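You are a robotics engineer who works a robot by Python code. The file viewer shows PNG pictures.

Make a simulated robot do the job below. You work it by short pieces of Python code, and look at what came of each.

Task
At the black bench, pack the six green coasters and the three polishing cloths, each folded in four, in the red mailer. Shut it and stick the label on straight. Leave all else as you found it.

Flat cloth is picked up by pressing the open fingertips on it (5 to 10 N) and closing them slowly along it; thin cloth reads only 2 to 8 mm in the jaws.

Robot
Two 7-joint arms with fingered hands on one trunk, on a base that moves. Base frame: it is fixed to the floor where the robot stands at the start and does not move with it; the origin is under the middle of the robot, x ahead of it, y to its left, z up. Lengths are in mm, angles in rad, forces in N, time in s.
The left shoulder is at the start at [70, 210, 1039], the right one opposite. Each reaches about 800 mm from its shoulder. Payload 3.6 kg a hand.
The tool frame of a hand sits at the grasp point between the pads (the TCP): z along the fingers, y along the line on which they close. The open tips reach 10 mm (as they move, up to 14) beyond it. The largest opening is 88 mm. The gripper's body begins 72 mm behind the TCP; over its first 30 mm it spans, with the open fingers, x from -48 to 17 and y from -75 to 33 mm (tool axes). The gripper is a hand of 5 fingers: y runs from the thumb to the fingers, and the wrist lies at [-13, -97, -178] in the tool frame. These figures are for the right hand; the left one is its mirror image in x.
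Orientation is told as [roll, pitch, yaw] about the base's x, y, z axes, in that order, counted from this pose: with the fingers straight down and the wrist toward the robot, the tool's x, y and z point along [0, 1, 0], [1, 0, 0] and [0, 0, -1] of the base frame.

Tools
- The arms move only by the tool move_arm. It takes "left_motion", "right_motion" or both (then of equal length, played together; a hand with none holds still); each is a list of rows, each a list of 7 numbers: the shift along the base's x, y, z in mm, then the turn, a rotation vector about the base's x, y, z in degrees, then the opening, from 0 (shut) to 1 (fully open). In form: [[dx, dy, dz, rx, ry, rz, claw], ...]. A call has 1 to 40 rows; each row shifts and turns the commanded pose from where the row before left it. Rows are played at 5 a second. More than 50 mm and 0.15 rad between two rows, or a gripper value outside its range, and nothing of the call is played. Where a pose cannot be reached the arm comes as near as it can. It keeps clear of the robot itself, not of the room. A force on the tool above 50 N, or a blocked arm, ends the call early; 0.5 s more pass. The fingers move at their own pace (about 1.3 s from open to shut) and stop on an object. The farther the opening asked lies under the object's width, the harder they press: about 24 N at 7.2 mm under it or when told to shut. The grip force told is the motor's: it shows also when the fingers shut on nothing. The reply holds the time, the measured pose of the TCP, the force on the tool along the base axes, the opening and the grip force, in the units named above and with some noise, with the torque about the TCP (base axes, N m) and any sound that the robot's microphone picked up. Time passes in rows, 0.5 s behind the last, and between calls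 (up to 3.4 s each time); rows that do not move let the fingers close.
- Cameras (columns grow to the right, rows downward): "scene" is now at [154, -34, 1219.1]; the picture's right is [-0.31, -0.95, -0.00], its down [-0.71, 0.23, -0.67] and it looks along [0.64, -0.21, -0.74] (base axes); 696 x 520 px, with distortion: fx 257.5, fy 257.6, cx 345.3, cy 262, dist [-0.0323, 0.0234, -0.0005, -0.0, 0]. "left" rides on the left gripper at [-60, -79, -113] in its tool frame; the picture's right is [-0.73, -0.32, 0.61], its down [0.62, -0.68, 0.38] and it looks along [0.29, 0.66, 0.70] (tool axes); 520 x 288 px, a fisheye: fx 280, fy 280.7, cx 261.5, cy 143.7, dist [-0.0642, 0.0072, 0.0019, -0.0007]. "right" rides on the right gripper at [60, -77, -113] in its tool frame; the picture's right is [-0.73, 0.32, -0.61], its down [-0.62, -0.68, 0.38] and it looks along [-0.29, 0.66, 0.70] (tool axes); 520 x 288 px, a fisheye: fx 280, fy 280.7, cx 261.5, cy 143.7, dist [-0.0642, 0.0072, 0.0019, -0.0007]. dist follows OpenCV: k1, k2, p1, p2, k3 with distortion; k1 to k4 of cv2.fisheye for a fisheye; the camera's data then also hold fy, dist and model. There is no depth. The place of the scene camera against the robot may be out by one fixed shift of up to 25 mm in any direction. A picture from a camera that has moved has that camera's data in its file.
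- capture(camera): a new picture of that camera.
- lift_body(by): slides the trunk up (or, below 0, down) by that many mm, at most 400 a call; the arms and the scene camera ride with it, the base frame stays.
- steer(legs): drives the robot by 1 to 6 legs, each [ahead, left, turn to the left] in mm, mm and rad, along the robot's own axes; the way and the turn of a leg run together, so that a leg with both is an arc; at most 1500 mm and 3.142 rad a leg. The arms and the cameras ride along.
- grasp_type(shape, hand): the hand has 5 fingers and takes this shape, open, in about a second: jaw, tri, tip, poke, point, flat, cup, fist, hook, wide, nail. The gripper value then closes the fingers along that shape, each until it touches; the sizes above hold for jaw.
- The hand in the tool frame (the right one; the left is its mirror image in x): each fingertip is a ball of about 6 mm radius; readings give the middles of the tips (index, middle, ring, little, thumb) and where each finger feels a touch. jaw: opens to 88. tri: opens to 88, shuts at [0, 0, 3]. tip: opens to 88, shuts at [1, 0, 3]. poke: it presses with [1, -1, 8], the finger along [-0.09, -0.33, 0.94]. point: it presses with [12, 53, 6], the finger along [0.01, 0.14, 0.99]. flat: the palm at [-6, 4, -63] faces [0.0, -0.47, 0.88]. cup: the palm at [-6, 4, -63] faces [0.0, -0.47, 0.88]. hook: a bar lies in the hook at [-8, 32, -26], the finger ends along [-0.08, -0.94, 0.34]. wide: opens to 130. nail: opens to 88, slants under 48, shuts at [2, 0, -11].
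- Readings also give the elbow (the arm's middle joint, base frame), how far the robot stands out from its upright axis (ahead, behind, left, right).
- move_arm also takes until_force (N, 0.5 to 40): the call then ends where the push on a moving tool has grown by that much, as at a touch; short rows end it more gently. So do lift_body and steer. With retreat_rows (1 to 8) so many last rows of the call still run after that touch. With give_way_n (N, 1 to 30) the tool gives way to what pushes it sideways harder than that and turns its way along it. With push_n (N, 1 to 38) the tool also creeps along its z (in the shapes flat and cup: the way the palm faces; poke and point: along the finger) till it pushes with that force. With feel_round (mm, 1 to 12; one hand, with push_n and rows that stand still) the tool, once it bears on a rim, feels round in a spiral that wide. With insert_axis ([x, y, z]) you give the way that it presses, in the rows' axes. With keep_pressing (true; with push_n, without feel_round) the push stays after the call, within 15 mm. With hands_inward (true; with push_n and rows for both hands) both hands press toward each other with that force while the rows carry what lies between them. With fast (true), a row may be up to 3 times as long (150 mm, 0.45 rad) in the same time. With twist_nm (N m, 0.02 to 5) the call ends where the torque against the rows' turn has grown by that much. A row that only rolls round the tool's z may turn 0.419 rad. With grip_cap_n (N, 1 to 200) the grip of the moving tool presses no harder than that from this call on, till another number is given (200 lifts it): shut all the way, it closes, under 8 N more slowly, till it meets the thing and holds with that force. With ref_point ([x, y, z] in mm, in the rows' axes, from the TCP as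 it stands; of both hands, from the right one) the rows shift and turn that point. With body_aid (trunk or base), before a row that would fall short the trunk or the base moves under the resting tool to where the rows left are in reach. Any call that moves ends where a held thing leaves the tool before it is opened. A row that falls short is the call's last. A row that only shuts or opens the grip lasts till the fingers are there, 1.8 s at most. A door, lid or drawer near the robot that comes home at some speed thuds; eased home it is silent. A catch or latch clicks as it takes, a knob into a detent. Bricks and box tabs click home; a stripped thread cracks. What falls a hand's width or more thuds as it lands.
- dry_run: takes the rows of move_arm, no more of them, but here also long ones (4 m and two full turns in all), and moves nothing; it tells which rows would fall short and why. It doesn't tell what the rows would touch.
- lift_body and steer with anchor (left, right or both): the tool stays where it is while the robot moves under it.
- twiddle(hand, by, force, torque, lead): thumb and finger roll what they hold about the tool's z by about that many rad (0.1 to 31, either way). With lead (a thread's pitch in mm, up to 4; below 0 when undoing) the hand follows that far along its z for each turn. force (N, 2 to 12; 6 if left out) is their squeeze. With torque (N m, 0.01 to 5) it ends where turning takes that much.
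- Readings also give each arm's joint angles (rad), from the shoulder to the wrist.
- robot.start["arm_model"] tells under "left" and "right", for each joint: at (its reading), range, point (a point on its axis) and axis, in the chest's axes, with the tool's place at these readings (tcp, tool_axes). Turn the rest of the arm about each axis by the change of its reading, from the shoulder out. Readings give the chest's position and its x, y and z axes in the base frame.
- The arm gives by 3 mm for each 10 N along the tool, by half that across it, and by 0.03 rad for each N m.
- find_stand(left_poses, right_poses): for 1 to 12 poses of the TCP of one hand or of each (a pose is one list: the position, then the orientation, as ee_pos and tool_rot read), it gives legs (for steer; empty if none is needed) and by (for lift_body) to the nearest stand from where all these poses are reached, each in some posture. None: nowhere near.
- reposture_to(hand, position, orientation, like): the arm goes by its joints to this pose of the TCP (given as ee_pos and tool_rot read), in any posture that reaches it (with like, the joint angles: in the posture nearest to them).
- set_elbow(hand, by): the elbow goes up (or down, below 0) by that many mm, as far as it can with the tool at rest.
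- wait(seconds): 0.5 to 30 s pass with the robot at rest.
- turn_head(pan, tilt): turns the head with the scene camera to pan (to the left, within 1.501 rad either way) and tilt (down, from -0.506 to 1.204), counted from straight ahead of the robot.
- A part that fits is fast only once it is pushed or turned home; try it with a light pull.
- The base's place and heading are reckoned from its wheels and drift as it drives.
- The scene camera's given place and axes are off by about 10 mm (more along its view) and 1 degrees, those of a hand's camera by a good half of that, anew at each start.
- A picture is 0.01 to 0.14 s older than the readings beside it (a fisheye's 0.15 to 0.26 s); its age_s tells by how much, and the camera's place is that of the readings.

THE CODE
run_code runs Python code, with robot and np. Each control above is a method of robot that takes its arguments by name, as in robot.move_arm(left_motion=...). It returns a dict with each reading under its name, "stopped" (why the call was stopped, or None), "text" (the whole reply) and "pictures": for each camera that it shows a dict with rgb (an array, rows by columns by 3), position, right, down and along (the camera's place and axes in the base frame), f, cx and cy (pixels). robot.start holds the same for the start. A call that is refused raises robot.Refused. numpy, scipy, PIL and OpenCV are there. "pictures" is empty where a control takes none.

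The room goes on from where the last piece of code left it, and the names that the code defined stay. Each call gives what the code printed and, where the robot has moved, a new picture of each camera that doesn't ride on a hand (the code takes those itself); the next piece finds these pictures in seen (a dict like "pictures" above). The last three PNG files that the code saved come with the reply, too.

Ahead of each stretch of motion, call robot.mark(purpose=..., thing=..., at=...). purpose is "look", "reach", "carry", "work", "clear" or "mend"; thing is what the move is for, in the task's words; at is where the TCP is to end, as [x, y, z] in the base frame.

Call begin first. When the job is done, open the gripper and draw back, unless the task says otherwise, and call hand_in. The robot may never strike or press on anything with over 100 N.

Request:
begin()

```text
The code runs in /workdir/runs/start0.
time_s: 0.0
left_ee_pos: [567.7, 34.2, 1084.7]
left_tool_rot: [0.002, 0.0, 0.0]
left_force: [0.0, 0.0, 0.0]
left_torque: [0.0, 0.0, 0.0]
left_grip_width: 87.6
left_grip_force: 0.1
left_shape: jaw
left_fingertips: [[-5.8, 48.5, 1.9], [8.8, 50.1, 3.7], [23.1, 49.9, 0.2], [35.2, 47.6, -16.5], [0.0, -50.3, 1.0]]
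left_joint angles: [2.185, 0.36, -1.716, 1.459, 1.557, -1.41, 1.101]
left_elbow: [315.0, 292.0, 1207.0]
right_ee_pos: [448.9, -348.7, 917.6]
right_tool_rot: [0.0, 0.002, 0.002]
right_force: [0.0, 0.0, 0.0]
right_torque: [0.0, 0.0, 0.0]
right_grip_width: 87.6
right_grip_force: 0.1
right_shape: jaw
right_fingertips: [[5.8, 48.5, 2.2], [-9.2, 49.9, 3.0], [-23.3, 50.2, -0.2], [-35.9, 47.5, -16.7], [0.2, -49.7, 0.9]]
right_joint angles: [0.529, 1.475, -0.274, 2.204, 1.253, -1.316, 0.681]
right_elbow: [113.0, -515.0, 1021.0]
trunk travel left (down, up): [-575.0, 365.0]
robot x, y, heading: [-1.1, 0.1, 0.002]
stands out: [630.0, 270.0, 360.0, 580.0]
chest position: [2.6, -1.3, 1039.1]
chest axes: [[1.0, 0.0, -0.0025], [0.0, 1.0, 0.0012], [0.0025, -0.0012, 1.0]]
head pan, tilt: [-0.311, 0.833]
at 0 s; pictures: scene
```

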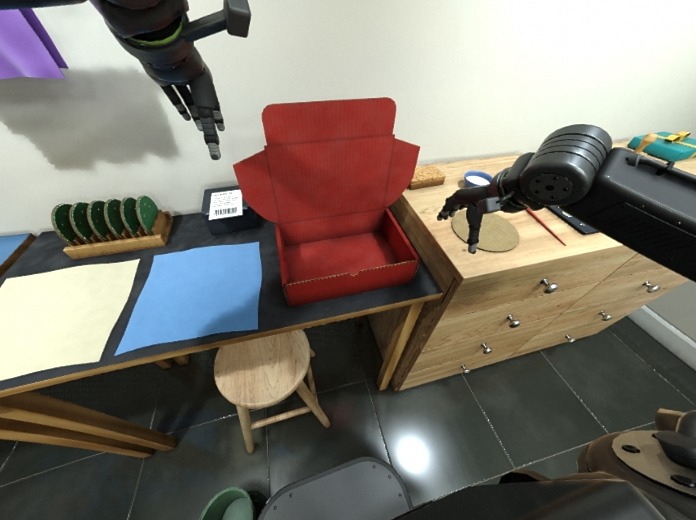

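```python
import numpy as np, cv2, json
from PIL import Image
s=robot.start
print(s.keys())
print(s['text'] if 'text' in s else '')
p=s['pictures']['scene']
print({k:v for k,v in p.items() if k!='rgb'})
print(json.dumps(s['arm_model'],default=lambda x: np.array(x).tolist()))
Image.fromarray(p['rgb']).resize((1392,1040),Image.LANCZOS).save('s0.png')
print([m for m in dir(robot) if not m.startswith('_')])
```

```text
dict_keys(['stopped', 'text', 'time_s', 'left_ee_pos', 'left_tool_rot', 'left_force', 'left_torque', 'left_grip_width', 'left_grip_force', 'left_shape', 'left_fingertips', 'left_joint angles', 'left_elbow', 'right_ee_pos', 'right_tool_rot', 'right_force', 'right_torque', 'right_grip_width', 'right_grip_force', 'right_shape', 'right_fingertips', 'right_joint angles', 'right_elbow', 'trunk travel left (down, up)', 'robot x, y, heading', 'stands out', 'chest position', 'chest axes', 'head pan, tilt', 'pictures', 'arm_model'])
time_s: 0.0
left_ee_pos: [567.7, 34.2, 1084.7]
left_tool_rot: [0.002, 0.0, 0.0]
left_force: [0.0, 0.0, 0.0]
left_torque: [0.0, 0.0, 0.0]
left_grip_width: 87.6
left_grip_force: 0.1
left_shape: jaw
left_fingertips: [[-5.8, 48.5, 1.9], [8.8, 50.1, 3.7], [23.1, 49.9, 0.2], [35.2, 47.6, -16.5], [0.0, -50.3, 1.0]]
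left_joint angles: [2.185, 0.36, -1.716, 1.459, 1.557, -1.41, 1.101]
left_elbow: [315.0, 292.0, 1207.0]
right_ee_pos: [448.9, -348.7, 917.6]
right_tool_rot: [0.0, 0.002, 0.002]
right_force: [0.0, 0.0, 0.0]
right_torque: [0.0, 0.0, 0.0]
right_grip_width: 87.6
right_grip_force: 0.1
right_shape: jaw
right_fingertips: [[5.8, 48.5, 2.2], [-9.2, 49.9, 3.0], [-23.3, 50.2, -0.2], [-35.9, 47.5, -16.7], [0.2, -49.7, 0.9]]
right_joint angles: [0.529, 1.475, -0.274, 2.204, 1.253, -1.316, 0.681]
right_elbow: [113.0, -515.0, 1021.0]
trunk travel left (down, up): [-575.0, 365.0]
robot x, y, heading: [-1.1, 0.1, 0.002]
stands out: [630.0, 270.0, 360.0, 580.0]
chest position: [2.6, -1.3, 1039.1]
chest axes: [[1.0, 0.0, -0.0025], [0.0, 1.0, 0.0012], [0.0025, -0.0012, 1.0]]
head pan, tilt: [-0.311, 0.833]
{'position': array([ 154. ,  -34. , 1219.1]), 'right': array([-3.061e-01, -9.520e-01, -4.000e-04]), 'down': array([-0.7052,  0.2271, -0.6716]), 'along': array([ 0.6395, -0.2053, -0.7409]), 'f': 257.5, 'cx': 345.3, 'cy': 262.0, 'fy': 257.6, 'dist': array([-0.0323,  0.0234, -0.0005, -0.    ,  0.    ]), 'model': 'radial', 'age_s': 0.031}
{"left": {"at": [2.18498, 0.36041, -1.71636, 1.4591, 1.55718, -1.4104, 1.10148], "range": [[-1.15192, 2.96706], [-0.40143, 2.56563], [-2.56563, 2.56563], [0.03491, 2.51327], [-2.86234, 2.86234], [-1.41372, 1.41372], [-3.00197, 3.00197]], "point": [[67.4, 143.6, 0.1], [67.4, 211.6, 0.1], [137.7, 244.1, 49.8], [312.4, 293.0, 168.4], [375.3, 224.2, 197.2], [464.7, 49.8, 225.8], [498.0, 49.7, 182.0]], "axis": [[0.0, -1.0, 0.0012], [-0.5783, 0.001, 0.8159], [-0.7634, -0.3533, -0.5407], [0.5304, 0.1347, -0.837], [-0.4514, 0.8806, -0.1444], [-0.7102, -0.4525, -0.5393], [-0.6054, 0.0016, 0.796]], "slides": [false, false, false, false, false, false, false], "tcp": [562.4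, 36.9, 48.4], "tool_axes": [[0.0008, 1.0, -0.0014], [1.0, -0.0008, 0.0044], [0.0044, -0.0014, -1.0]]}, "right": {"at": [0.52849, 1.47445, -0.27489, 2.20383, 1.25297, -1.31685, 0.68033], "range": [[-1.15192, 2.96706], [-0.40143, 2.56563], [-2.56563, 2.56563], [0.03491, 2.51327], [-2.86234, 2.86234], [-1.41372, 1.41372], [-3.00197, 3.00197]], "point": [[67.4, -141.1, 0.5], [67.4, -209.0, 0.6], [71.9, -300.6, -7.0], [110.5, -513.6, -17.1], [198.3, -479.7, 9.0], [346.9, -358.8, 59.2], [380.2, -358.9, 15.4]], "axis": [[0.0, -1.0, 0.0012], [-0.8623, -0.0006, -0.5064], [0.0487, -0.9955, -0.0817], [-0.2511, -0.0914, 0.9636], [0.7506, 0.6102, 0.2535], [0.5021, -0.7761, 0.3815], [0.6043, -0.0007, -0.7967]], "slides": [false, false, false, false, false, false, false], "tcp": [444.3, -346.4, -118.4], "tool_axes": [[-0.0012, 1.0, -0.0017], [1.0, 0.0012, 0.0032], [0.0032, -0.0017, -1.0]]}}
['Refused', 'start']
at 0 s; pictures: s0.png
```

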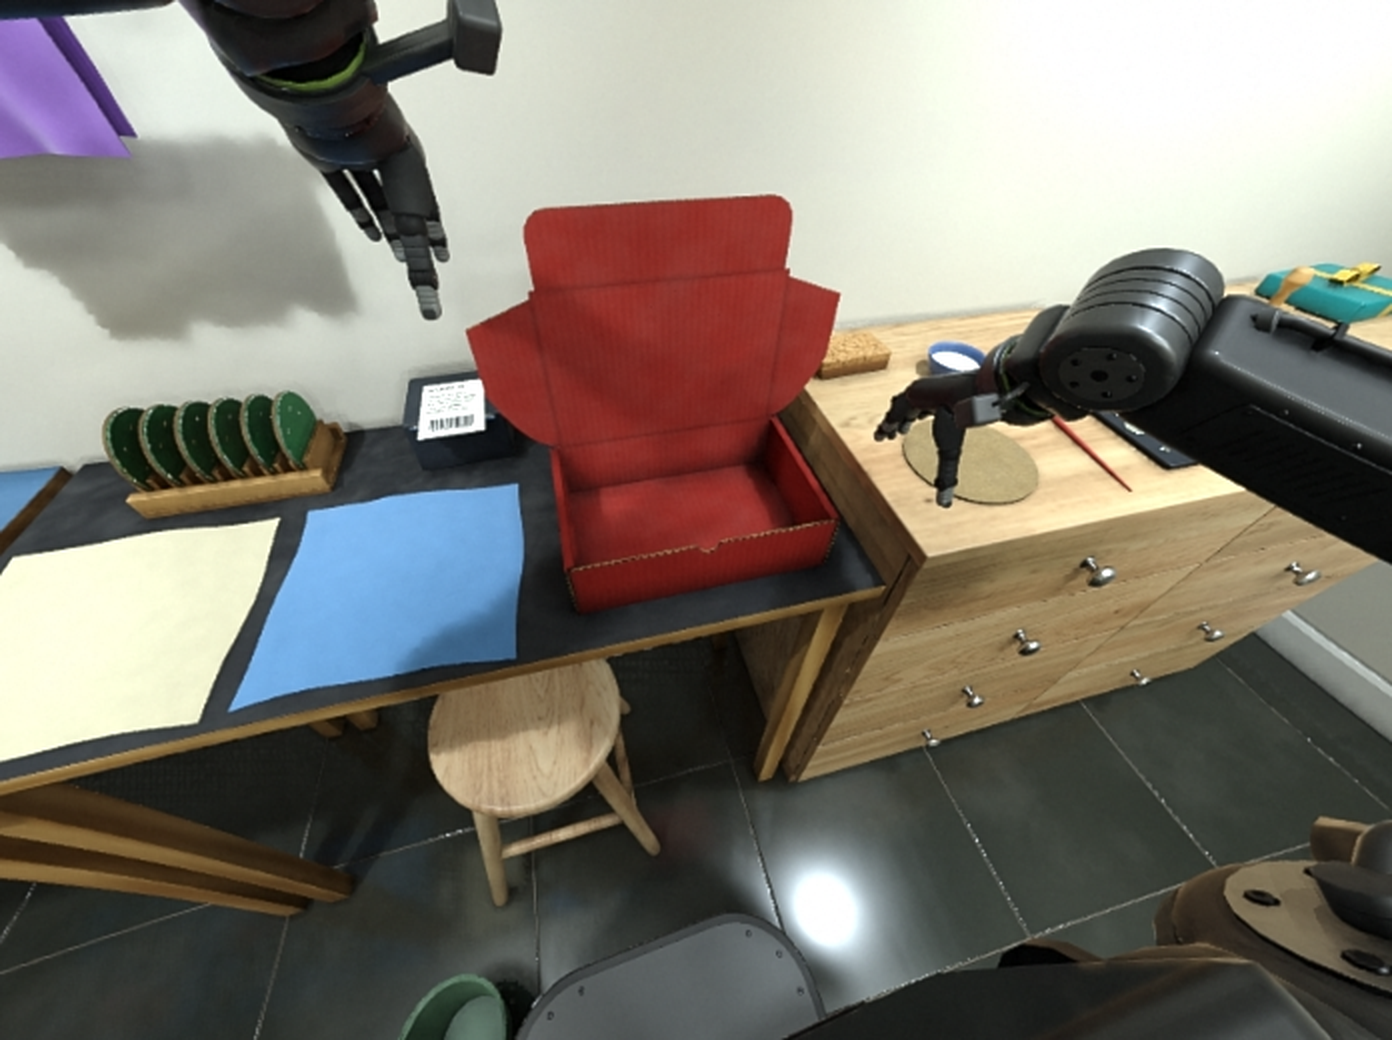

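```python
import pickle
P={}
def sv(name,pic,scale=2):
    P[name]=pic
    im=Image.fromarray(pic['rgb'])
    im.resize((int(im.width*scale),int(im.height*scale)),Image.LANCZOS).save(name+'.png')
P['s0']=robot.start['pictures']['scene']
r=robot.capture(camera='left'); sv('l0',r['pictures']['left'])
r=robot.capture(camera='right'); sv('r0',r['pictures']['right'])
robot.mark(purpose='look',thing='the bench with the cloths and coasters',at=[567.7,34.2,1084.7])
r=robot.turn_head(pan=0.55,tilt=0.75)
print(r['text'])
r=robot.capture(camera='scene'); sv('s1',r['pictures']['scene'])
```

```text
time_s: 1.6
left_ee_pos: [567.8, 34.1, 1084.8]
left_tool_rot: [0.002, 0.002, 0.0]
left_force: [0.0, -0.5, -0.8]
left_torque: [0.06, -0.06, 0.03]
left_grip_width: 87.6
left_grip_force: 0.0
left_shape: jaw
left_fingertips: [[-5.8, 48.5, 1.9], [8.8, 50.1, 3.7], [23.1, 49.9, 0.2], [35.2, 47.6, -16.5], [0.0, -50.3, 1.0]]
left_joint angles: [2.185, 0.36, -1.716, 1.456, 1.557, -1.412, 1.1]
left_elbow: [315.0, 291.0, 1207.0]
right_ee_pos: [448.7, -348.4, 917.8]
right_tool_rot: [0.002, 0.004, 0.002]
right_force: [-0.1, 0.2, 0.2]
right_torque: [-0.02, 0.01, 0.0]
right_grip_width: 87.6
right_grip_force: 0.1
right_shape: jaw
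right_fingertips: [[5.8, 48.5, 2.2], [-9.2, 49.9, 3.0], [-23.3, 50.2, -0.2], [-35.9, 47.5, -16.7], [0.2, -49.7, 0.9]]
right_joint angles: [0.531, 1.473, -0.274, 2.204, 1.255, -1.319, 0.681]
right_elbow: [113.0, -515.0, 1021.0]
trunk travel left (down, up): [-575.0, 365.0]
robot x, y, heading: [-1.1, 0.1, 0.002]
stands out: [630.0, 270.0, 360.0, 580.0]
chest position: [2.5, -1.2, 1039.1]
chest axes: [[1.0, 0.0, -0.0024], [0.0, 1.0, 0.0012], [0.0024, -0.0012, 1.0]]
head pan, tilt: [0.55, 0.75]
at 2 s; pictures: scene, l0.png, r0.png, s1.png
```

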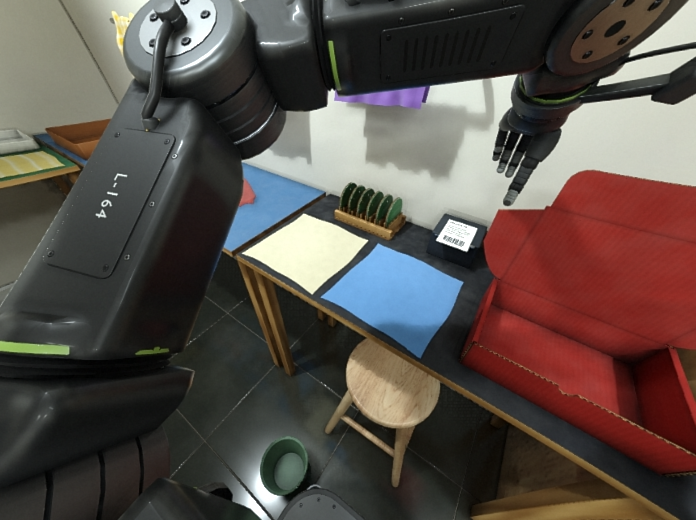

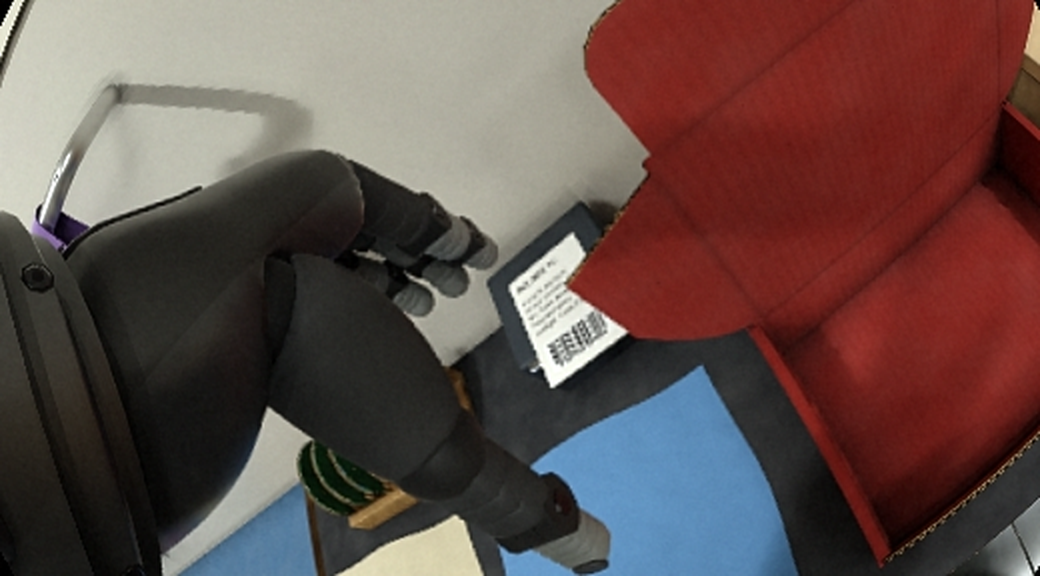

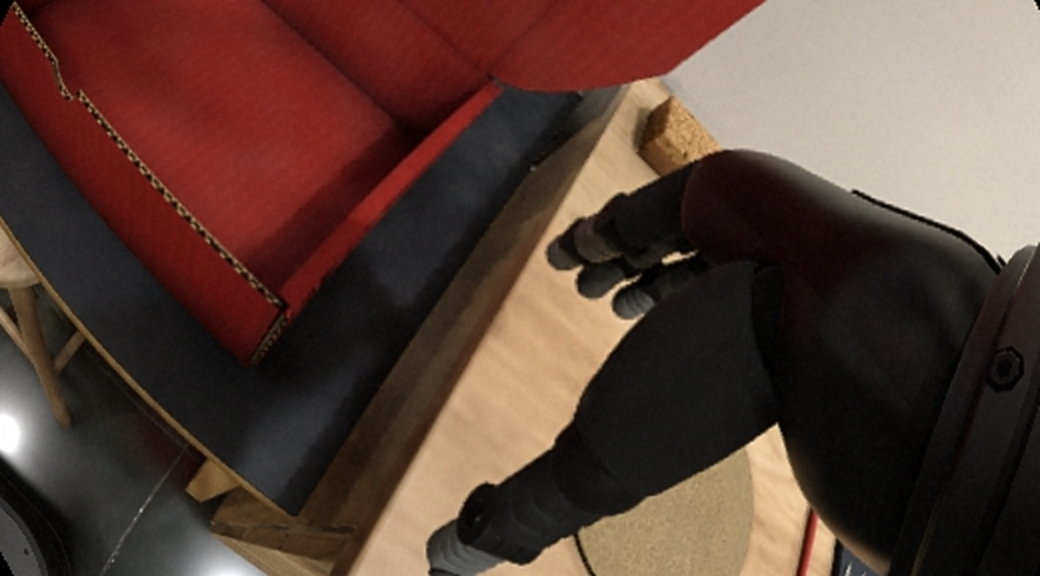

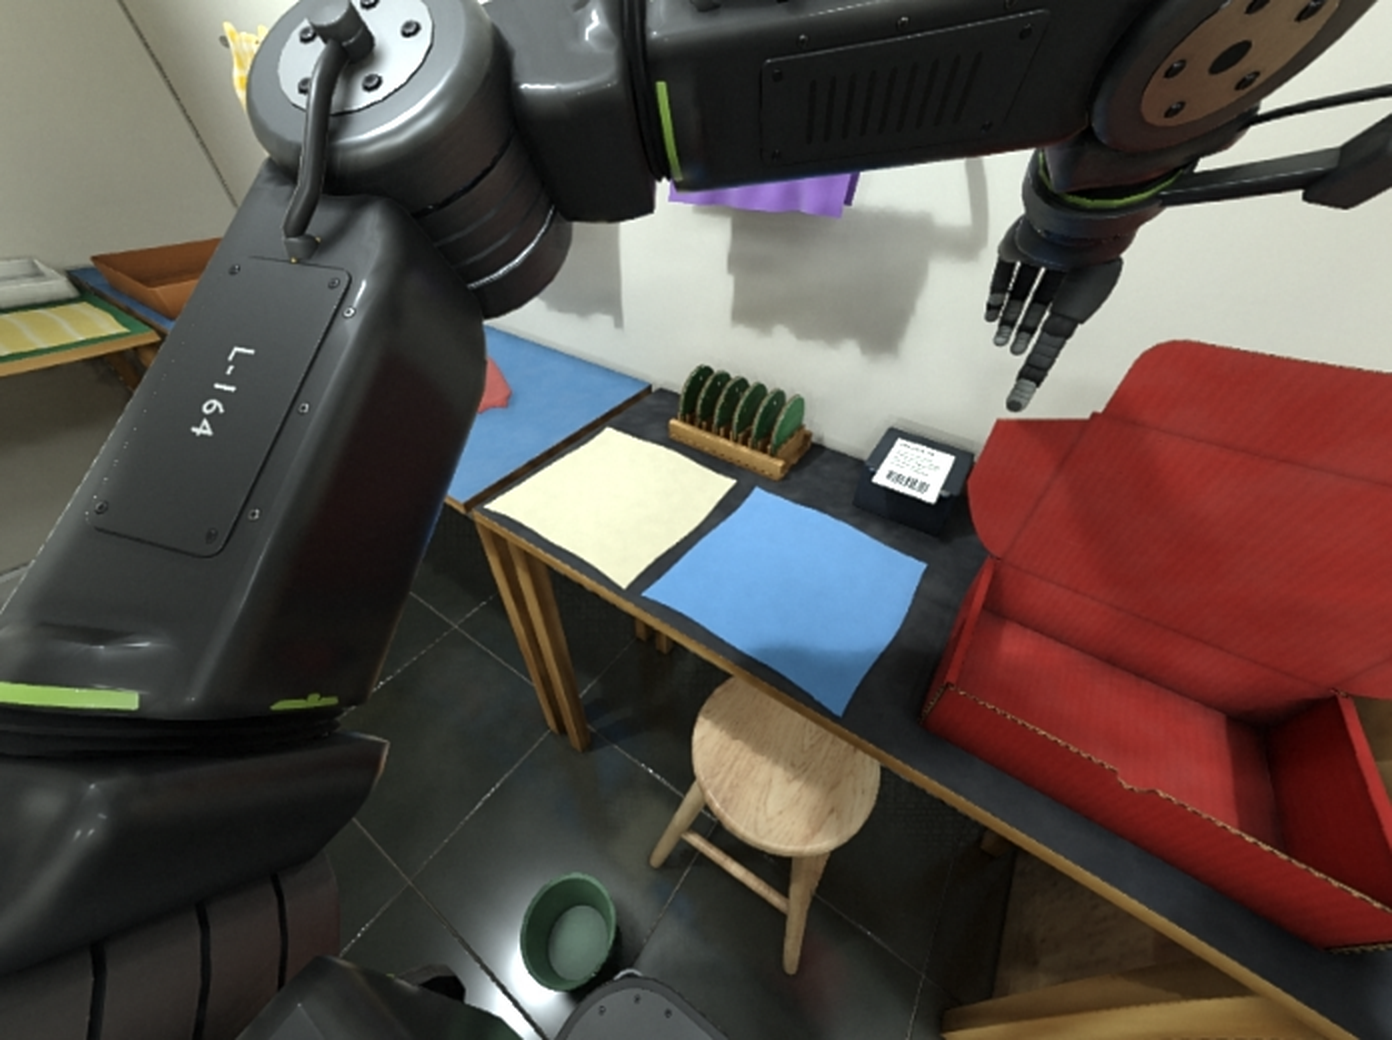

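```python
from scipy.spatial.transform import Rotation as Rot
def cam_R(p): return np.stack([p['right'],p['down'],p['along']],1)
def K(p): return np.array([[p['f'],0,p['cx']],[0,p.get('fy',p['f']),p['cy']],[0,0,1.]])
def ray(p,uv):
    uv=np.array(uv,float).reshape(-1,1,2)
    if p['model']=='radial':
        n=cv2.undistortPointsIter(uv,K(p),np.array(p['dist'],float),None,None,(3,100,1e-9)).reshape(-1,2)
    else:
        n=cv2.fisheye.undistortPoints(uv,K(p),np.array(p['dist'],float)[:4]).reshape(-1,2)
    d=np.c_[n,np.ones(len(n))]@cam_R(p).T
    d/=np.linalg.norm(d,axis=1,keepdims=True)
    return d if len(d)>1 else d[0]
def proj(p,X):
    X=np.array(X,float).reshape(-1,3)
    c=(X-p['position'])@cam_R(p)
    if p['model']=='radial':
        uv,_=cv2.projectPoints(c.reshape(-1,1,3),np.zeros(3),np.zeros(3),K(p),np.array(p['dist'],float))
        uv=uv.reshape(-1,2)
    else:
        r=np.hypot(c[:,0],c[:,1]); th=np.arctan2(r,c[:,2]); k=p['dist']
        td=th*(1+k[0]*th**2+k[1]*th**4+k[2]*th**6+k[3]*th**8)
        uv=np.c_[p['f']*td*c[:,0]/np.maximum(r,1e-9)+p['cx'],p['fy']*td*c[:,1]/np.maximum(r,1e-9)+p['cy']]
    return uv if len(uv)>1 else uv[0]
def onz(p,uv,z):
    d=np.atleast_2d(ray(p,uv)); t=(z-p['position'][2])/d[:,2]
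    X=p['position']+d*t[:,None]
    return X if len(X)>1 else X[0]
def tri(obs):
    A=np.zeros((3,3));b=np.zeros(3)
    for p,uv in obs:
        d=ray(p,uv);M=np.eye(3)-np.outer(d,d);A+=M;b+=M@p['position']
    X=np.linalg.solve(A,b)
    res=[np.linalg.norm(np.cross(X-p['position'],ray(p,uv))) for p,uv in obs]
    return X.round(1),np.round(res,1)
def crop(name,box,scale=6,out=None,grid=True,pts=None):
    p=P[name] if isinstance(name,str) else name
    x0,y0,x1,y1=box
    im=cv2.resize(p['rgb'][y0:y1,x0:x1],None,fx=scale,fy=scale,interpolation=cv2.INTER_CUBIC)
    im=np.ascontiguousarray(im)
    if grid:
        st=10 if (x1-x0)<200 else 20
        for x in range((x0//st+1)*st,x1,st):
            X=int((x-x0+.5)*scale); cv2.line(im,(X,0),(X,8),(255,255,0),1); cv2.putText(im,str(x),(X-12,20),0,0.38,(255,255,0),1)
        for y in range((y0//st+1)*st,y1,st):
            Y=int((y-y0+.5)*scale); cv2.line(im,(0,Y),(8,Y),(255,255,0),1); cv2.putText(im,str(y),(10,Y+4),0,0.38,(255,255,0),1)
    if pts is not None:
        for u in np.atleast_2d(pts):
            cv2.drawMarker(im,(int((u[0]-x0+.5)*scale),int((u[1]-y0+.5)*scale)),(0,255,255),cv2.MARKER_CROSS,10,1)
    Image.fromarray(im).save(out or 'crop.png')
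np.set_printoptions(suppress=True,precision=1,linewidth=160)
for k in P: print(k,P[k]['position'],P[k]['model'])
h=lambda a,b:((a+.5)/2-.5,(b+.5)/2-.5)
print('blue far right',tri([(P['s0'],h(518,484)),(P['s1'],h(927,565)),(P['l0'],h(702,366))]))
print('yellow far right',tri([(P['s0'],h(280,518)),(P['s1'],h(737,481)),(P['l0'],h(460,516))]))
print('label near left',tri([(P['s0'],h(418,439)),(P['s1'],h(871,481)),(P['l0'],h(552,387))]))
print('box front left top',tri([(P['s0'],h(568,571)),(P['s1'],h(948,684)),(P['l0'],h(886,562))]))
print('box front right top',tri([(P['s0'],h(836,518)),(P['r0'],h(285,308))]))
print('box front right bot',tri([(P['s0'],h(826,563)),(P['r0'],h(250,366))]))
print('bench front right',tri([(P['s0'],h(886,586)),(P['r0'],h(298,516))]))
print('wing left tip',tri([(P['s0'],h(467,330)),(P['s1'],h(997,421)),(P['l0'],h(569,286))]))
crop('s1',(220,80,500,300),5,'c1.png')
```

```text
s0 [ 154.   -34.  1219.1] radial
l0 [ 489.1  -25.4 1198. ] fisheye
r0 [ 372.4 -288.1 1031.6] fisheye
s1 [ 148.6   57.2 1228.1] radial
blue far right (array([701.2,  35.5, 738.4]), array([7.2, 9.9, 5.9]))
yellow far right (array([699.1, 315.5, 767.4]), array([ 7.4, 12.5, 11.7]))
label near left (array([729.2, 137.6, 819.3]), array([ 7.5, 11.7,  9.6]))
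box front left top (array([463.6, -11.8, 828.2]), array([5.5, 5.6, 1.7]))
box front right top (array([ 461.6, -286.6,  829.9]), array([7.7, 7.7]))
box front right bot (array([ 459.1, -288.8,  755. ]), array([7.9, 7.9]))
bench front right (array([ 417.2, -353.2,  730.3]), array([3.1, 3.1]))
wing left tip (array([675. ,  33.9, 971.1]), array([ 6.7, 10.8, 10.3]))
at 2 s; pictures: c1.png
```

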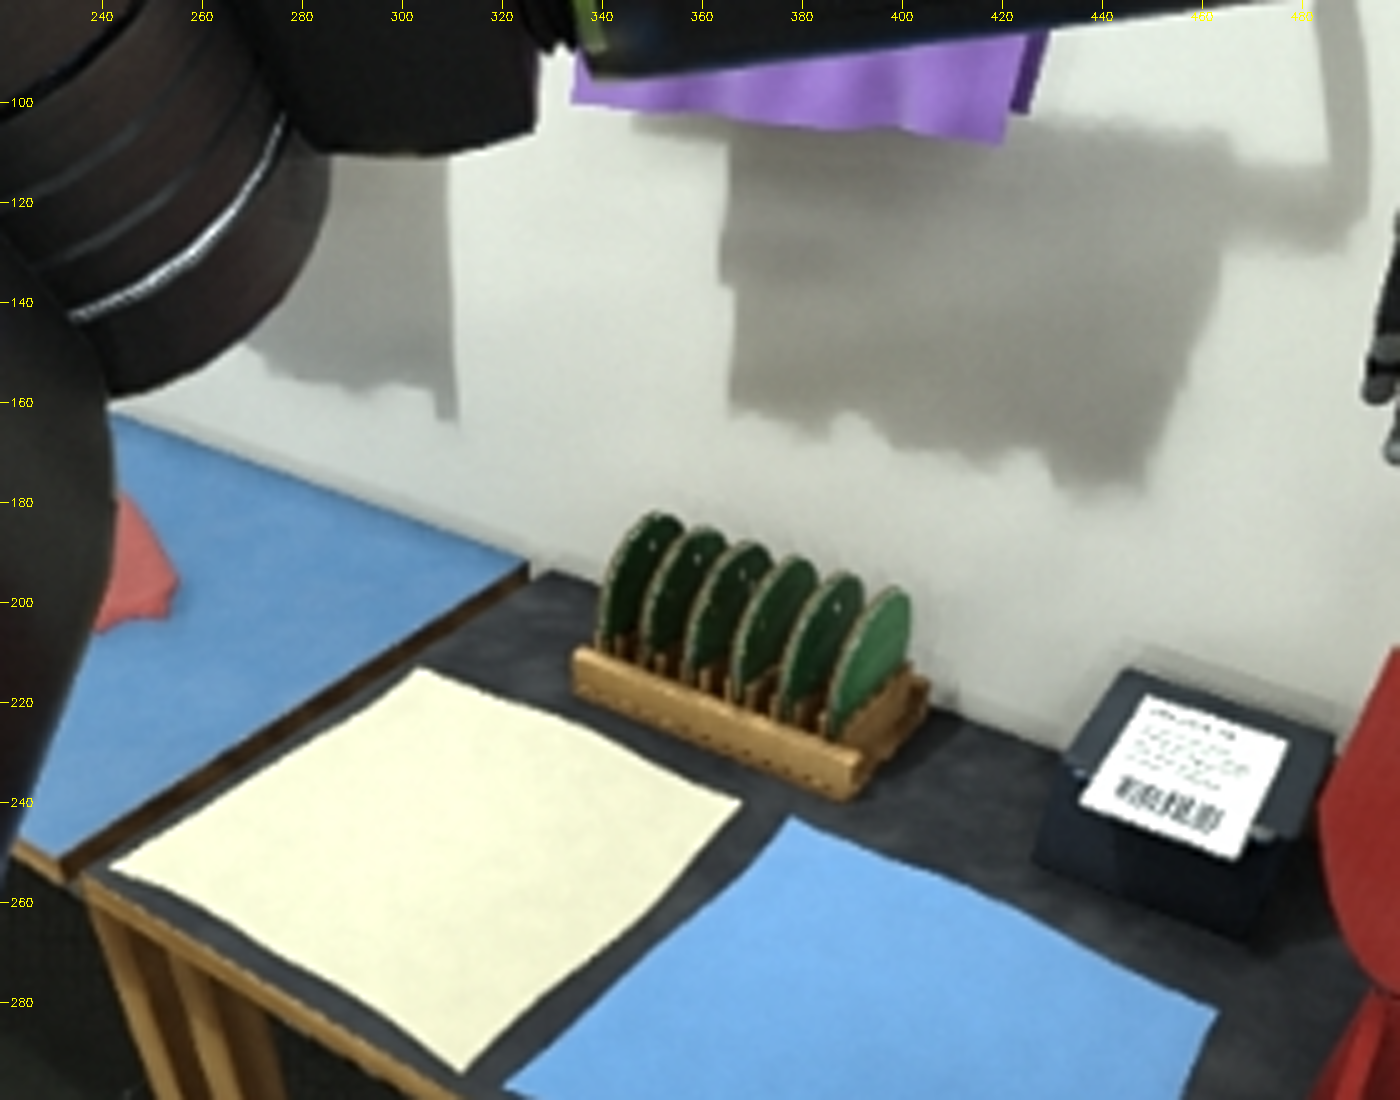

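```python
print('stool feet s0',onz(P['s0'],[h(501,903),h(654,851),h(626,710)],0))
print('stool feet s1',onz(P['s1'],[h(657,865),h(791,971)],0))
for z in (420,450,480):
    print('seat',z,onz(P['s0'],[h(428,740),h(520,812),h(620,710)],z).tolist(),onz(P['s1'],[h(692,740),h(790,852),h(880,780)],z).tolist())
print('bucket rim',[onz(P['s1'],[h(521,940),h(570,875),h(617,920),h(570,989)],z) for z in (150,220)])
print('bucket bottom',onz(P['s1'],[h(580,945)],5))
print('base',[onz(P['s0'],[h(520,1035),h(560,980),h(720,914),h(790,940),h(822,1015)],z) for z in (200,300)])
print('bench legs',onz(P['s1'],[h(583,750),h(560,735)],0),onz(P['s0'],[h(765,780),h(795,781)],0))
print('bench front',onz(P['s1'],[h(476,511),h(900,765),h(1385,1035)],750),onz(P['s0'],[h(0,782),h(440,684),h(886,586)],750))
print('bench back',onz(P['s1'],[h(660,388),h(860,462)],750),onz(P['s0'],[h(82,464),h(400,425)],750))
crop('s0',(220,85,440,320),5,'c1.png')
crop('s1',(450,160,696,490),4,'c2.png')
crop('s0',(40,180,270,270),6,'c3.png')
```

```text
stool feet s0 [[379.4 279.8   0. ]
 [372.8 -24.2   0. ]
 [678.4 -36.8   0. ]]
stool feet s1 [[355.5 269.7   0. ]
 [346.  -32.    0. ]]
seat 420 [[543.4102846828206, 263.96352050811976, 420.0], [399.9189324884785, 138.95068629194537, 420.0], [500.6558632301728, -26.754731609982016, 420.0]] [[456.61454929031083, 246.59054948306135, 420.0], [392.92714523570896, 49.62972462928619, 420.0], [551.4877934838083, -27.962098140414327, 420.0]]
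seat 450 [[528.7909522582372, 252.77730399548858, 450.0], [390.68658613050786, 132.45773098127293, 450.0], [487.6416273436691, -27.026735178622413, 450.0]] [[445.17978072366157, 239.55959231873533, 450.0], [383.856715391542, 49.91076442772873, 450.0], [536.5309393760069, -24.80053033418683, 450.0]]
seat 480 [[514.1716198336537, 241.5910874828574, 480.0], [381.4542397725372, 125.96477567060046, 480.0], [474.62739145716523, -27.29873874726281, 480.0]] [[433.7450121570122, 232.52863515440936, 480.0], [374.78628554737514, 50.191804226171264, 480.0], [521.5740852682056, -21.63896252795935, 480.0]]
bucket rim [array([[124.1, 375.6, 150. ],
       [236. , 367.5, 150. ],
       [228.4, 256.3, 150. ],
       [121.1, 266.2, 150. ]]), array([[125.7, 355. , 220. ],
       [230.3, 347.3, 220. ],
       [223.2, 243.4, 220. ],
       [122.9, 252.6, 220. ]])]
bucket bottom [173.1 319.1   5. ]
base [array([[ 180.9,  211.8,  200. ],
       [ 220.4,  150.6,  200. ],
       [ 221. , -103.5,  200. ],
       [ 157.3, -195.9,  200. ],
       [  67.6, -203.9,  200. ]]), array([[ 178.2,  187.6,  300. ],
       [ 213.9,  132.5,  300. ],
       [ 214.4,  -96.7,  300. ],
       [ 157. , -180. ,  300. ],
       [  76.1, -187.2,  300. ]])]
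bench legs [[459.5 554.3   0. ]
 [458.3 626.1   0. ]] [[ 428.9 -293.8    0. ]
 [ 406.4 -356.2    0. ]]
bench front [[ 449.8  598.4  750. ]
 [ 409.4   -4.9  750. ]
 [ 407.4 -302.7  750. ]] [[ 459.5  471.5  750. ]
 [ 435.2  130.8  750. ]
 [ 404.3 -342.3  750. ]]
bench back [[877.  574.6 750. ]
 [843.6 174.5 750. ]] [[921.5 598.6 750. ]
 [885.5 191.5 750. ]]
at 2 s; pictures: c1.png, c2.png, c3.png
```

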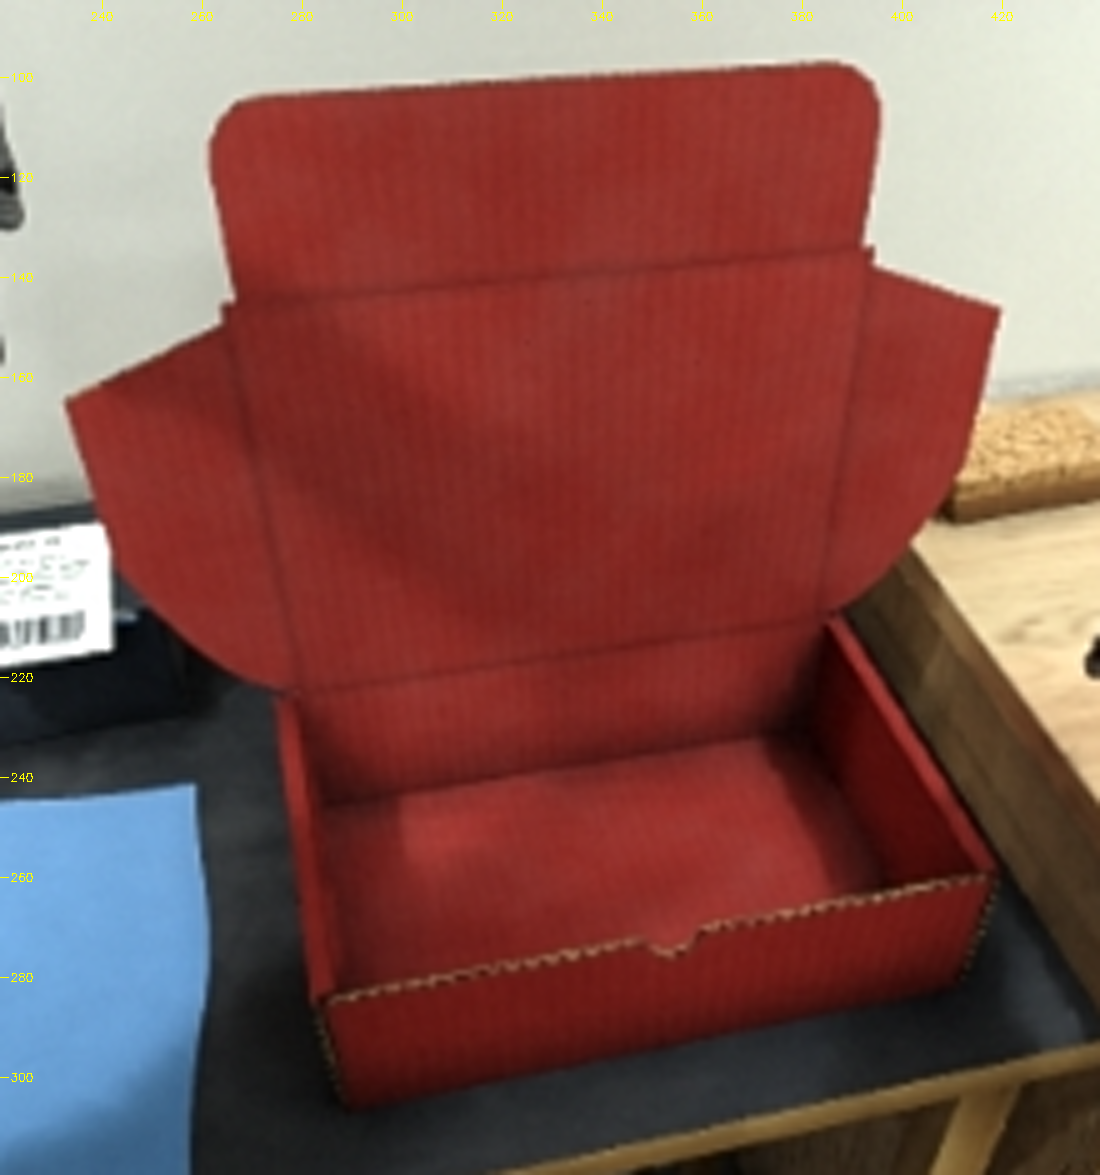

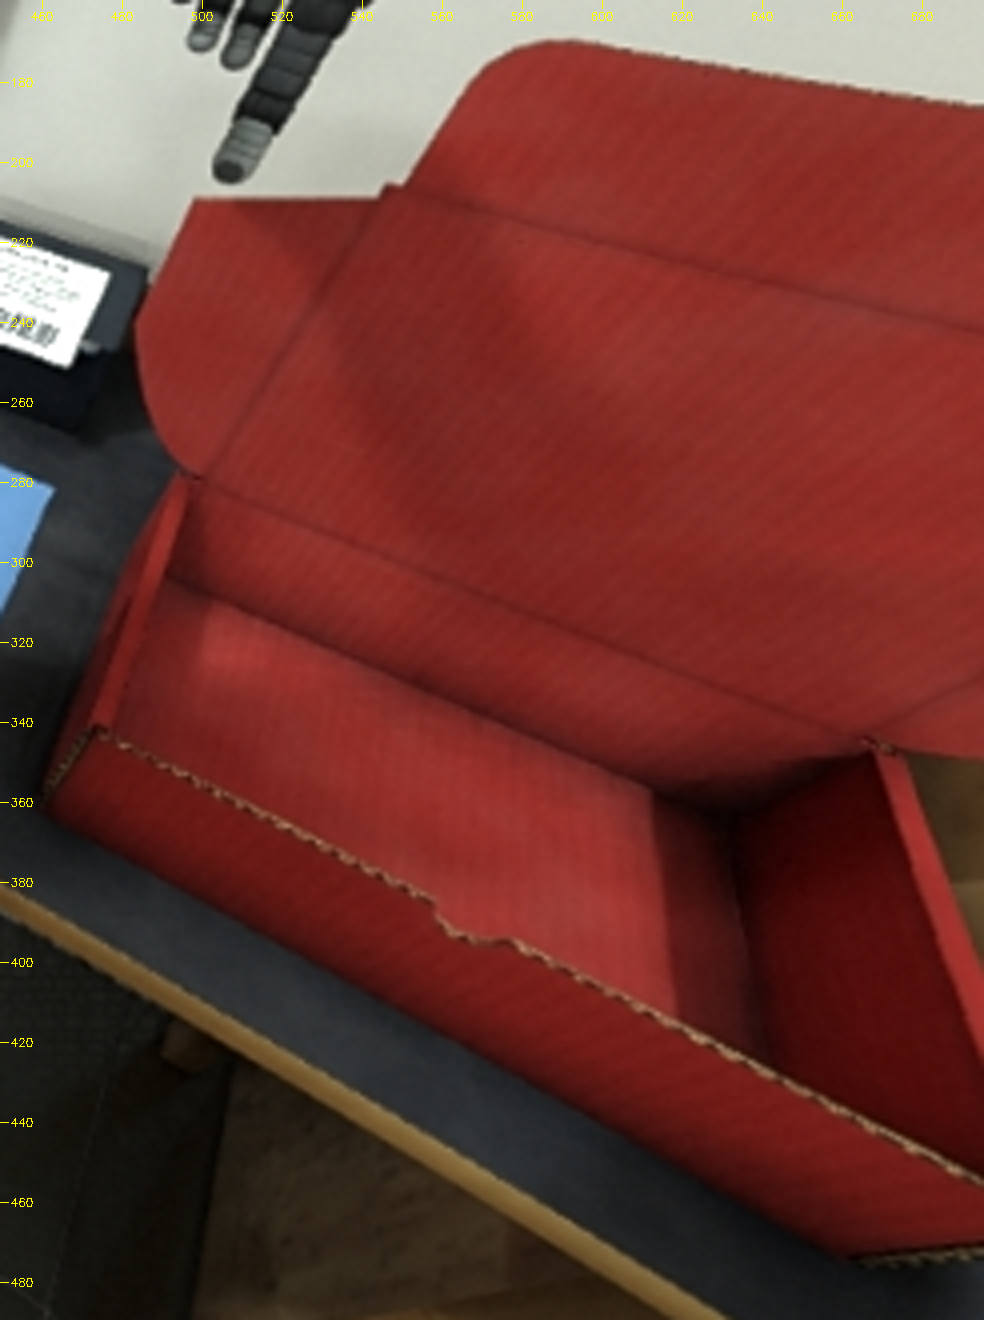

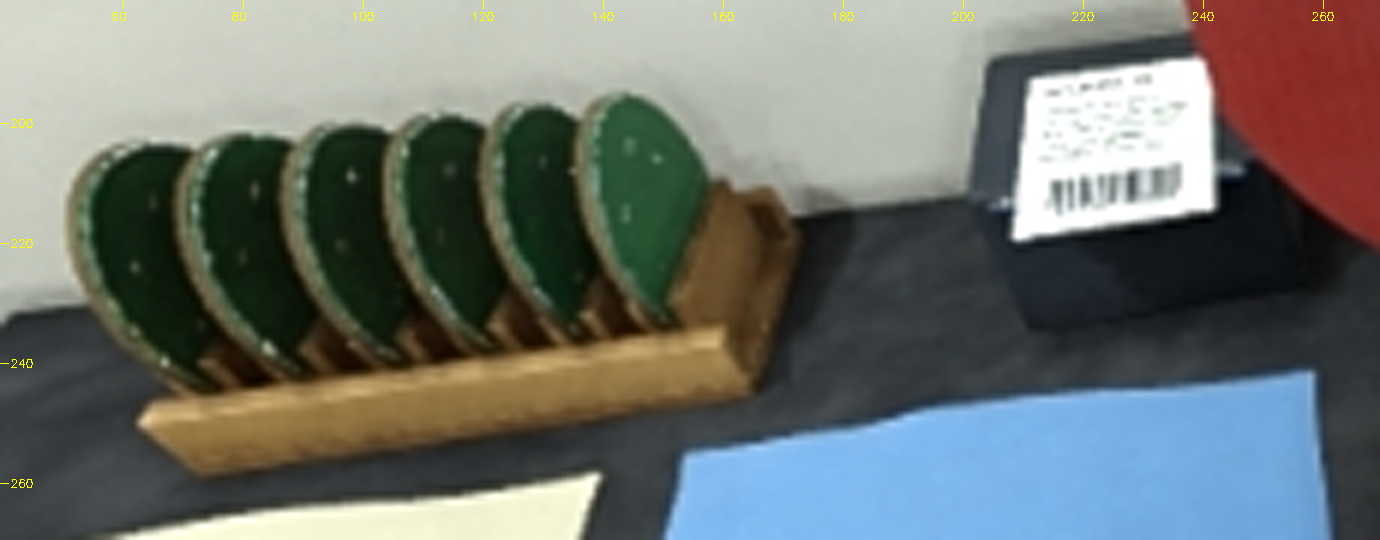

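```python
lib = r'''
import numpy as np
from scipy.spatial.transform import Rotation as Rot
from scipy.optimize import least_squares
R0=np.array([[0,1,0],[1,0,0],[0,0,-1.]]).T
def rpy2R(rpy): return Rot.from_euler('xyz',rpy).as_matrix()@R0
def R2rpy(R): return Rot.from_matrix(R@R0.T).as_euler('xyz')
def rv(v): return Rot.from_rotvec(np.radians(np.array(v,float))).as_matrix()
def Rx(a): return rv([a,0,0])
def Ry(a): return rv([0,a,0])
def Rz(a): return rv([0,0,a])
def unit(v):
    v=np.array(v,float); return v/np.linalg.norm(v)
def Ryz(y,z):
    z=unit(z); y=np.array(y,float); y=unit(y-z*(y@z)); return np.stack([np.cross(y,z),y,z],1)
def _rod(a,t):
    Kx=np.array([[0,-a[2],a[1]],[a[2],0,-a[0]],[-a[1],a[0],0]])
    return np.eye(3)+np.sin(t)*Kx+(1-np.cos(t))*Kx@Kx
class Arm:
    def __init__(s,m):
        s.at=np.array(m['at']);s.rng=np.array(m['range']);s.pt=np.array(m['point']);s.ax=np.array([unit(a) for a in m['axis']])
        s.tcp=np.array(m['tcp']);s.R=Rot.from_matrix(np.array(m['tool_axes']).T).as_matrix()
    def fk(s,q):
        R=np.eye(3);t=np.zeros(3);pts=[];axs=[]
        for i in range(7):
            pts.append(R@s.pt[i]+t);axs.append(R@s.ax[i])
            Ri=_rod(s.ax[i],q[i]-s.at[i])
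            t=t+R@(s.pt[i]-Ri@s.pt[i]);R=R@Ri
        return R@s.tcp+t,R@s.R,np.array(pts),np.array(axs)
    def ik(s,p,R,q0,margin=0.03,it=60,null=0.0):
        q=np.array(q0,float);lo=s.rng[:,0]+margin;hi=s.rng[:,1]-margin
        q=np.clip(q,lo,hi)
        for k in range(it):
            pp,RR,pts,axs=s.fk(q)
            e=np.r_[(p-pp)/200,Rot.from_matrix(R@RR.T).as_rotvec()]
            if np.linalg.norm(e)<5e-4 and k>0:break
            J=np.r_[np.cross(axs,pp-pts).T/200,axs.T]
            w=np.ones(7)
            for _ in range(3):
                Jw=J*w
                dq=w*(Jw.T@np.linalg.solve(Jw@Jw.T+2e-3*np.eye(6),e))
                bad=((q+dq<lo)&(q<=lo+1e-6))|((q+dq>hi)&(q>=hi-1e-6))
                if not (bad&(w>0)).any():break
                w[bad]=0
            n=np.abs(dq).max()
            if n>0.3:dq*=0.3/n
            q=np.clip(q+dq,lo,hi)
        pp,RR,pts,axs=s.fk(q)
        return q,np.linalg.norm(p-pp),np.degrees(np.linalg.norm(Rot.from_matrix(R@RR.T).as_rotvec())),pts
'''
open('lib.py','w').write(lib); exec(lib)
AM={h_:Arm(robot.start['arm_model'][h_]) for h_ in('left','right')}
for h_ in AM:
    a=AM[h_]
    print(h_,np.linalg.norm(a.pt[3]-a.pt[1]),np.linalg.norm(a.pt[5]-a.pt[3]),a.R.T@(a.pt[5]-a.tcp),a.R.T@(a.pt[6]-a.tcp),(a.R.T@a.ax[6]).round(3).tolist())
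    q=np.zeros(7); q[3]=0.035
    print(a.fk(q)[2],a.fk(q)[1].round(2).tolist())
def ikw(hand,p,R,stand,q0):
    bx,by,th,cz=stand
    Rb=Rz(th); c=np.array([bx,by,cz])
    q,ep,er,pts=AM[hand].ik(Rb.T@(np.array(p,float)-c),Rb.T@R,q0)
    return q,ep,er,pts@Rb.T+c
qL=np.array(robot.start['left_joint angles']);qR=np.array(robot.start['right_joint angles'])
def show(tag,res):
    q,ep,er,pts=res
    print(tag,np.round(q,2).tolist(),'err %.0f %.0f'%(ep,er),'elbow',pts[3].round(),'wrist',pts[5].round())
for stand in [(0,0,0,1039),(100,0,0,1100),(80,-10,20,1100)]:
    print(stand)
    for y in (320,500):
        for tilt in (30,50):
            R=Ryz([0,1,0],[np.cos(np.radians(tilt)),0,-np.sin(np.radians(tilt))])
            show(f'coaster {y} {tilt}',ikw('left',[810-35*np.cos(np.radians(tilt)),y,808+35*np.sin(np.radians(tilt))],R,stand,[0.6,0.6,0,1.2,0,0,0]))
```

```text
left 308.1815211851613 292.6367885280318 [  12.6  -96.9 -177.8] [  12.6  -63.8 -133.9] [0.0, -0.602, -0.799]
[[  67.4  143.6    0.1]
 [  67.5  211.6   -0. ]
 [  67.6  211.5  -92.1]
 [  97.3  211.2 -306.8]
 [  71.7  211.1 -400.9]
 [  79.1  210.9 -598.8]
 [  81.2  210.8 -653.8]] [[0.0, 0.82, -0.57], [1.0, -0.0, -0.0], [-0.0, -0.57, -0.82]]
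right 308.14292138551554 292.6938502941256 [ -12.6  -96.8 -177.9] [ -12.7  -63.7 -134. ] [-0.0, 0.602, 0.799]
[[  67.4 -141.1    0.5]
 [  67.4 -209.     0.6]
 [  67.6 -209.   -91.4]
 [  97.3 -209.3 -306.1]
 [  71.6 -209.5 -400.3]
 [  79.1 -209.6 -598.2]
 [  81.1 -209.8 -653.2]] [[0.0, 0.82, -0.57], [1.0, -0.0, -0.0], [-0.0, -0.57, -0.82]]
(0, 0, 0, 1039)
coaster 320 30 [1.14, -0.35, 1.08, 0.85, -1.69, -0.48, 1.94] err 0 0 elbow [343. 130. 927.] wrist [619. 223. 904.]
coaster 320 50 [1.39, -0.06, 1.04, 0.19, -1.8, -0.9, 2.01] err 0 0 elbow [ 373.  218. 1000.] wrist [663. 223. 963.]
coaster 500 30 [1.46, 0.24, 2.54, 0.32, -0.64, 0.26, -0.48] err 0 0 elbow [358. 300. 984.] wrist [619. 403. 904.]
coaster 500 50 [1.37, 0.09, 1.42, 0.47, -1.77, -0.59, 1.5] err 37 2 elbow [365. 268. 983.] wrist [625. 398. 946.]
(100, 0, 0, 1100)
coaster 320 30 [0.58, -0.37, 0.54, 1.41, -1.01, -0.66, 1.69] err 0 0 elbow [350. 114. 871.] wrist [619. 223. 904.]
coaster 320 50 [0.81, -0.37, 0.62, 1.28, -1.1, -0.98, 1.45] err 0 0 elbow [395. 117. 915.] wrist [664. 223. 963.]
coaster 500 30 [1.12, -0.2, 1.5, 1.18, -0.32, -0.35, 0.31] err 0 0 elbow [444. 178. 968.] wrist [619. 403. 904.]
coaster 500 50 [1.37, -0.14, 1.7, 1.03, -1.38, -0.42, 0.83] err 0 0 elbow [ 468.  197. 1035.] wrist [664. 403. 963.]
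(80, -10, 20, 1100)
coaster 320 30 [0.86, -0.36, 0.11, 0.69, -1.23, -0.69, 2.27] err 0 0 elbow [330. 193. 934.] wrist [619. 223. 904.]
coaster 320 50 [1.27, -0.33, 0.3, 0.1, -1.24, -0.88, 2.16] err 10 0 elbow [ 373.  225. 1042.] wrist [655. 227. 963.]
coaster 500 30 [1.4, -0.12, 2.43, 0.39, -0.99, 0.22, -0.06] err 24 2 elbow [ 358.  297. 1027.] wrist [605. 409. 916.]
coaster 500 50 [1.28, -0.03, 1.02, 0.06, -1.76, -0.63, 1.91] err 61 2 elbow [ 347.  327. 1027.] wrist [616. 405. 940.]
at 2 s; pictures: none, as the robot has not moved
```

```python
lib2=r'''
from scipy.spatial.transform import Slerp
from scipy.interpolate import PchipInterpolator
ST={}
CL={'left':1.0,'right':1.0}
def upd(r):
    for k,v in r.items():
        if k not in('pictures',): ST[k]=v
    return r
def pos(h_): return np.array(ST[h_+'_ee_pos'],float)
def rot(h_): return rpy2R(ST[h_+'_tool_rot'])
def brief(r=None,hands=('left','right')):
    r=r or ST
    print('t',r['time_s'],'stopped:',r.get('stopped'))
    for h_ in hands:
        print(' ',h_,r[h_+'_ee_pos'],r[h_+'_tool_rot'],'F',r[h_+'_force'],'w',r[h_+'_grip_width'],'gf',r[h_+'_grip_force'],'q',np.round(r[h_+'_joint angles'],2).tolist(),'elb',r[h_+'_elbow'])
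    known=('time_s','left_ee','left_tool','left_force:','left_torque','left_grip','left_shape','left_fingertips','left_joint','left_elbow','right_ee','right_tool','right_force:','right_torque','right_grip','right_shape','right_fingertips','right_joint','right_elbow','trunk travel','robot x','stands out','chest ','head pan')
    for l in r['text'].split('\n'):
        if not l.startswith(known): print('  !',l)
def dense(start,wps,n=400):
    # wps: list of (p,R,claw); None keeps the last.  returns smooth dense samples, parameter u in [0,len(wps)]
    Ps=[start[0]];Rs=[start[1]];Cs=[start[2]]
    for w in wps:
        Ps.append(Ps[-1] if w[0] is None else np.array(w[0],float));Rs.append(Rs[-1] if w[1] is None else w[1]);Cs.append(Cs[-1] if w[2] is None else w[2])
    return np.array(Ps),Rot.from_matrix(np.array(Rs)),np.array(Cs)
def plan(left=None,right=None,step=40.,rstep=7.5,cstep=0.2,ease=True,n=None,starts=None,smooth=True):
    H={k:v for k,v in(('left',left),('right',right)) if v}
    D={k:dense((starts or {}).get(k) or (pos(k),rot(k),CL[k]),v) for k,v in H.items()}
    m=len(next(iter(H.values())))
    assert all(len(v)==m for v in H.values())
    stp=np.broadcast_to(step,(m,))
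    seg=np.zeros(m)
    for k,(Ps,Rs,Cs) in D.items():
        d=np.linalg.norm(np.diff(Ps,axis=0),axis=1)/stp
        a=np.degrees((Rs[1:]*Rs[:-1].inv()).magnitude())/rstep
        seg=np.maximum(seg,np.maximum(np.maximum(d,a),np.abs(np.diff(Cs))/cstep))
    seg=np.maximum(seg,0.3)
    T=np.r_[0,np.cumsum(seg)]
    N=n or int(np.ceil(T[-1]+(1.5 if ease else 0)))
    while True:
        if ease and N>=4:
            w=np.ones(N);w[0]=.55;w[-1]=.4
            if N>=6:w[-2]=.75;w[1]=.9
        else:w=np.ones(N)
        t=np.r_[0,np.cumsum(w)]/w.sum()*T[-1];t[-1]=T[-1]
        out={};ok=True
        for k,(Ps,Rs,Cs) in D.items():
            if m>1 and smooth:
                from scipy.interpolate import CubicHermiteSpline
                v=np.diff(Ps,axis=0)/seg[:,None]
                tg=np.zeros_like(Ps);tg[0]=v[0];tg[-1]=v[-1]
                for i in range(1,m):
                    for c in range(3):
                        a_,b_=v[i-1,c],v[i,c]
                        tg[i,c]=2*a_*b_/(a_+b_) if a_*b_>0 else 0
                p=CubicHermiteSpline(T,Ps,tg)(t)
            else: p=np.stack([np.interp(t,T,Ps[:,c]) for c in range(3)],1)
            R=Slerp(T,Rs)(np.clip(t,0,T[-1]));c=np.interp(t,T,Cs)
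            dp=np.diff(p,axis=0);dr=np.degrees((R[1:]*R[:-1].inv()).as_rotvec())
            if np.linalg.norm(dp,axis=1).max()>49.5 or np.linalg.norm(dr,axis=1).max()>8.5: ok=False
            out[k+'_motion']=np.c_[dp,dr,np.clip(c[1:],0,1)].round(3).tolist()
        if ok:return out
        N+=1
def play(rows,hold=0,quiet=False,**kw):
    rows={k:list(v)+[[0,0,0,0,0,0,v[-1][6]]]*hold for k,v in rows.items()}
    N=len(next(iter(rows.values())))
    for i in range(0,N,40):
        part={k:v[i:i+40] for k,v in rows.items()}
        r=upd(robot.move_arm(**part,**kw))
        for k,v in part.items(): CL[k[:-7]]=v[-1][6]
        if r['stopped']:break
    if not quiet: brief(r,[k[:-7] for k in rows])
    return r
def dry(rows):
    r=robot.dry_run(**{k:v[:40] for k,v in rows.items()}); print(len(next(iter(rows.values()))),'rows;',r['text']); return r
def mark(purpose,thing,at): robot.mark(purpose=purpose,thing=thing,at=[float(round(x,1)) for x in at])
def snap(cam,name,scale=2):
    r=robot.capture(camera=cam); pic=r['pictures'][cam]
    upd({k:v for k,v in r.items() if k not in('stopped',)})
    pic['st']=dict(ST)
    if scale: sv(name,pic,scale)
    else: P[name]=pic
    return pic
'''
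open('lib2.py','w').write(lib2); exec(lib2)
upd(r)
print(r.keys())
def Rco(tilt,yaw=0): return Rz(yaw)@Ryz([0,1,0],[np.cos(np.radians(tilt)),0,-np.sin(np.radians(tilt))])
rows=plan(left=[([560,290,930],Rco(45),0.45)])
dry(rows)
```

```text
dict_keys(['stopped', 'text', 'taken', 'pictures'])
Traceback (most recent call last):
  File "code6", line 90, in <module>
    rows=plan(left=[([560,290,930],Rco(45),0.45)])
KeyError: 'left_ee_pos'
at 2 s; pictures: none, as the robot has not moved
```

```python
print(r['text'],r['taken'])
upd(robot.start)
def snap(cam,name,scale=2):
    pic=robot.capture(camera=cam)['pictures'][cam]
    pic['st']=dict(ST)
    if scale: sv(name,pic,scale)
    else: P[name]=pic
    return pic
for k in ('s0','l0','r0'): P[k]['st']=dict(ST)
P['s1']['st']=dict(ST); P['s1']['st']['head pan, tilt']=[0.55,0.75]
rows=plan(left=[([560,290,930],Rco(45),0.45)])
d=dry(rows); print(d.keys())
```

```text
taken 
15 rows; left hand would fall short: row 13, 14, 15 (row 13: joint 6, 7 at its end (1 is at the shoulder); short by 7.0 mm and 0.035 rad; another posture of the arm reaches the last pose; with body_aid the robot looks for a place from which the rows are in reach)
left fingertips at the last pose, as now bent (base frame): [[563.0, 340.0, 933.0], [554.0, 341.0, 922.0], [542.0, 341.0, 914.0], [522.0, 339.0, 916.0], [559.0, 241.0, 930.0]]
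dict_keys(['stopped', 'text', 'left hand would fall short', 'left fingertips at the last pose, as now bent (base frame)', 'pictures'])
at 2 s; pictures: scene
```

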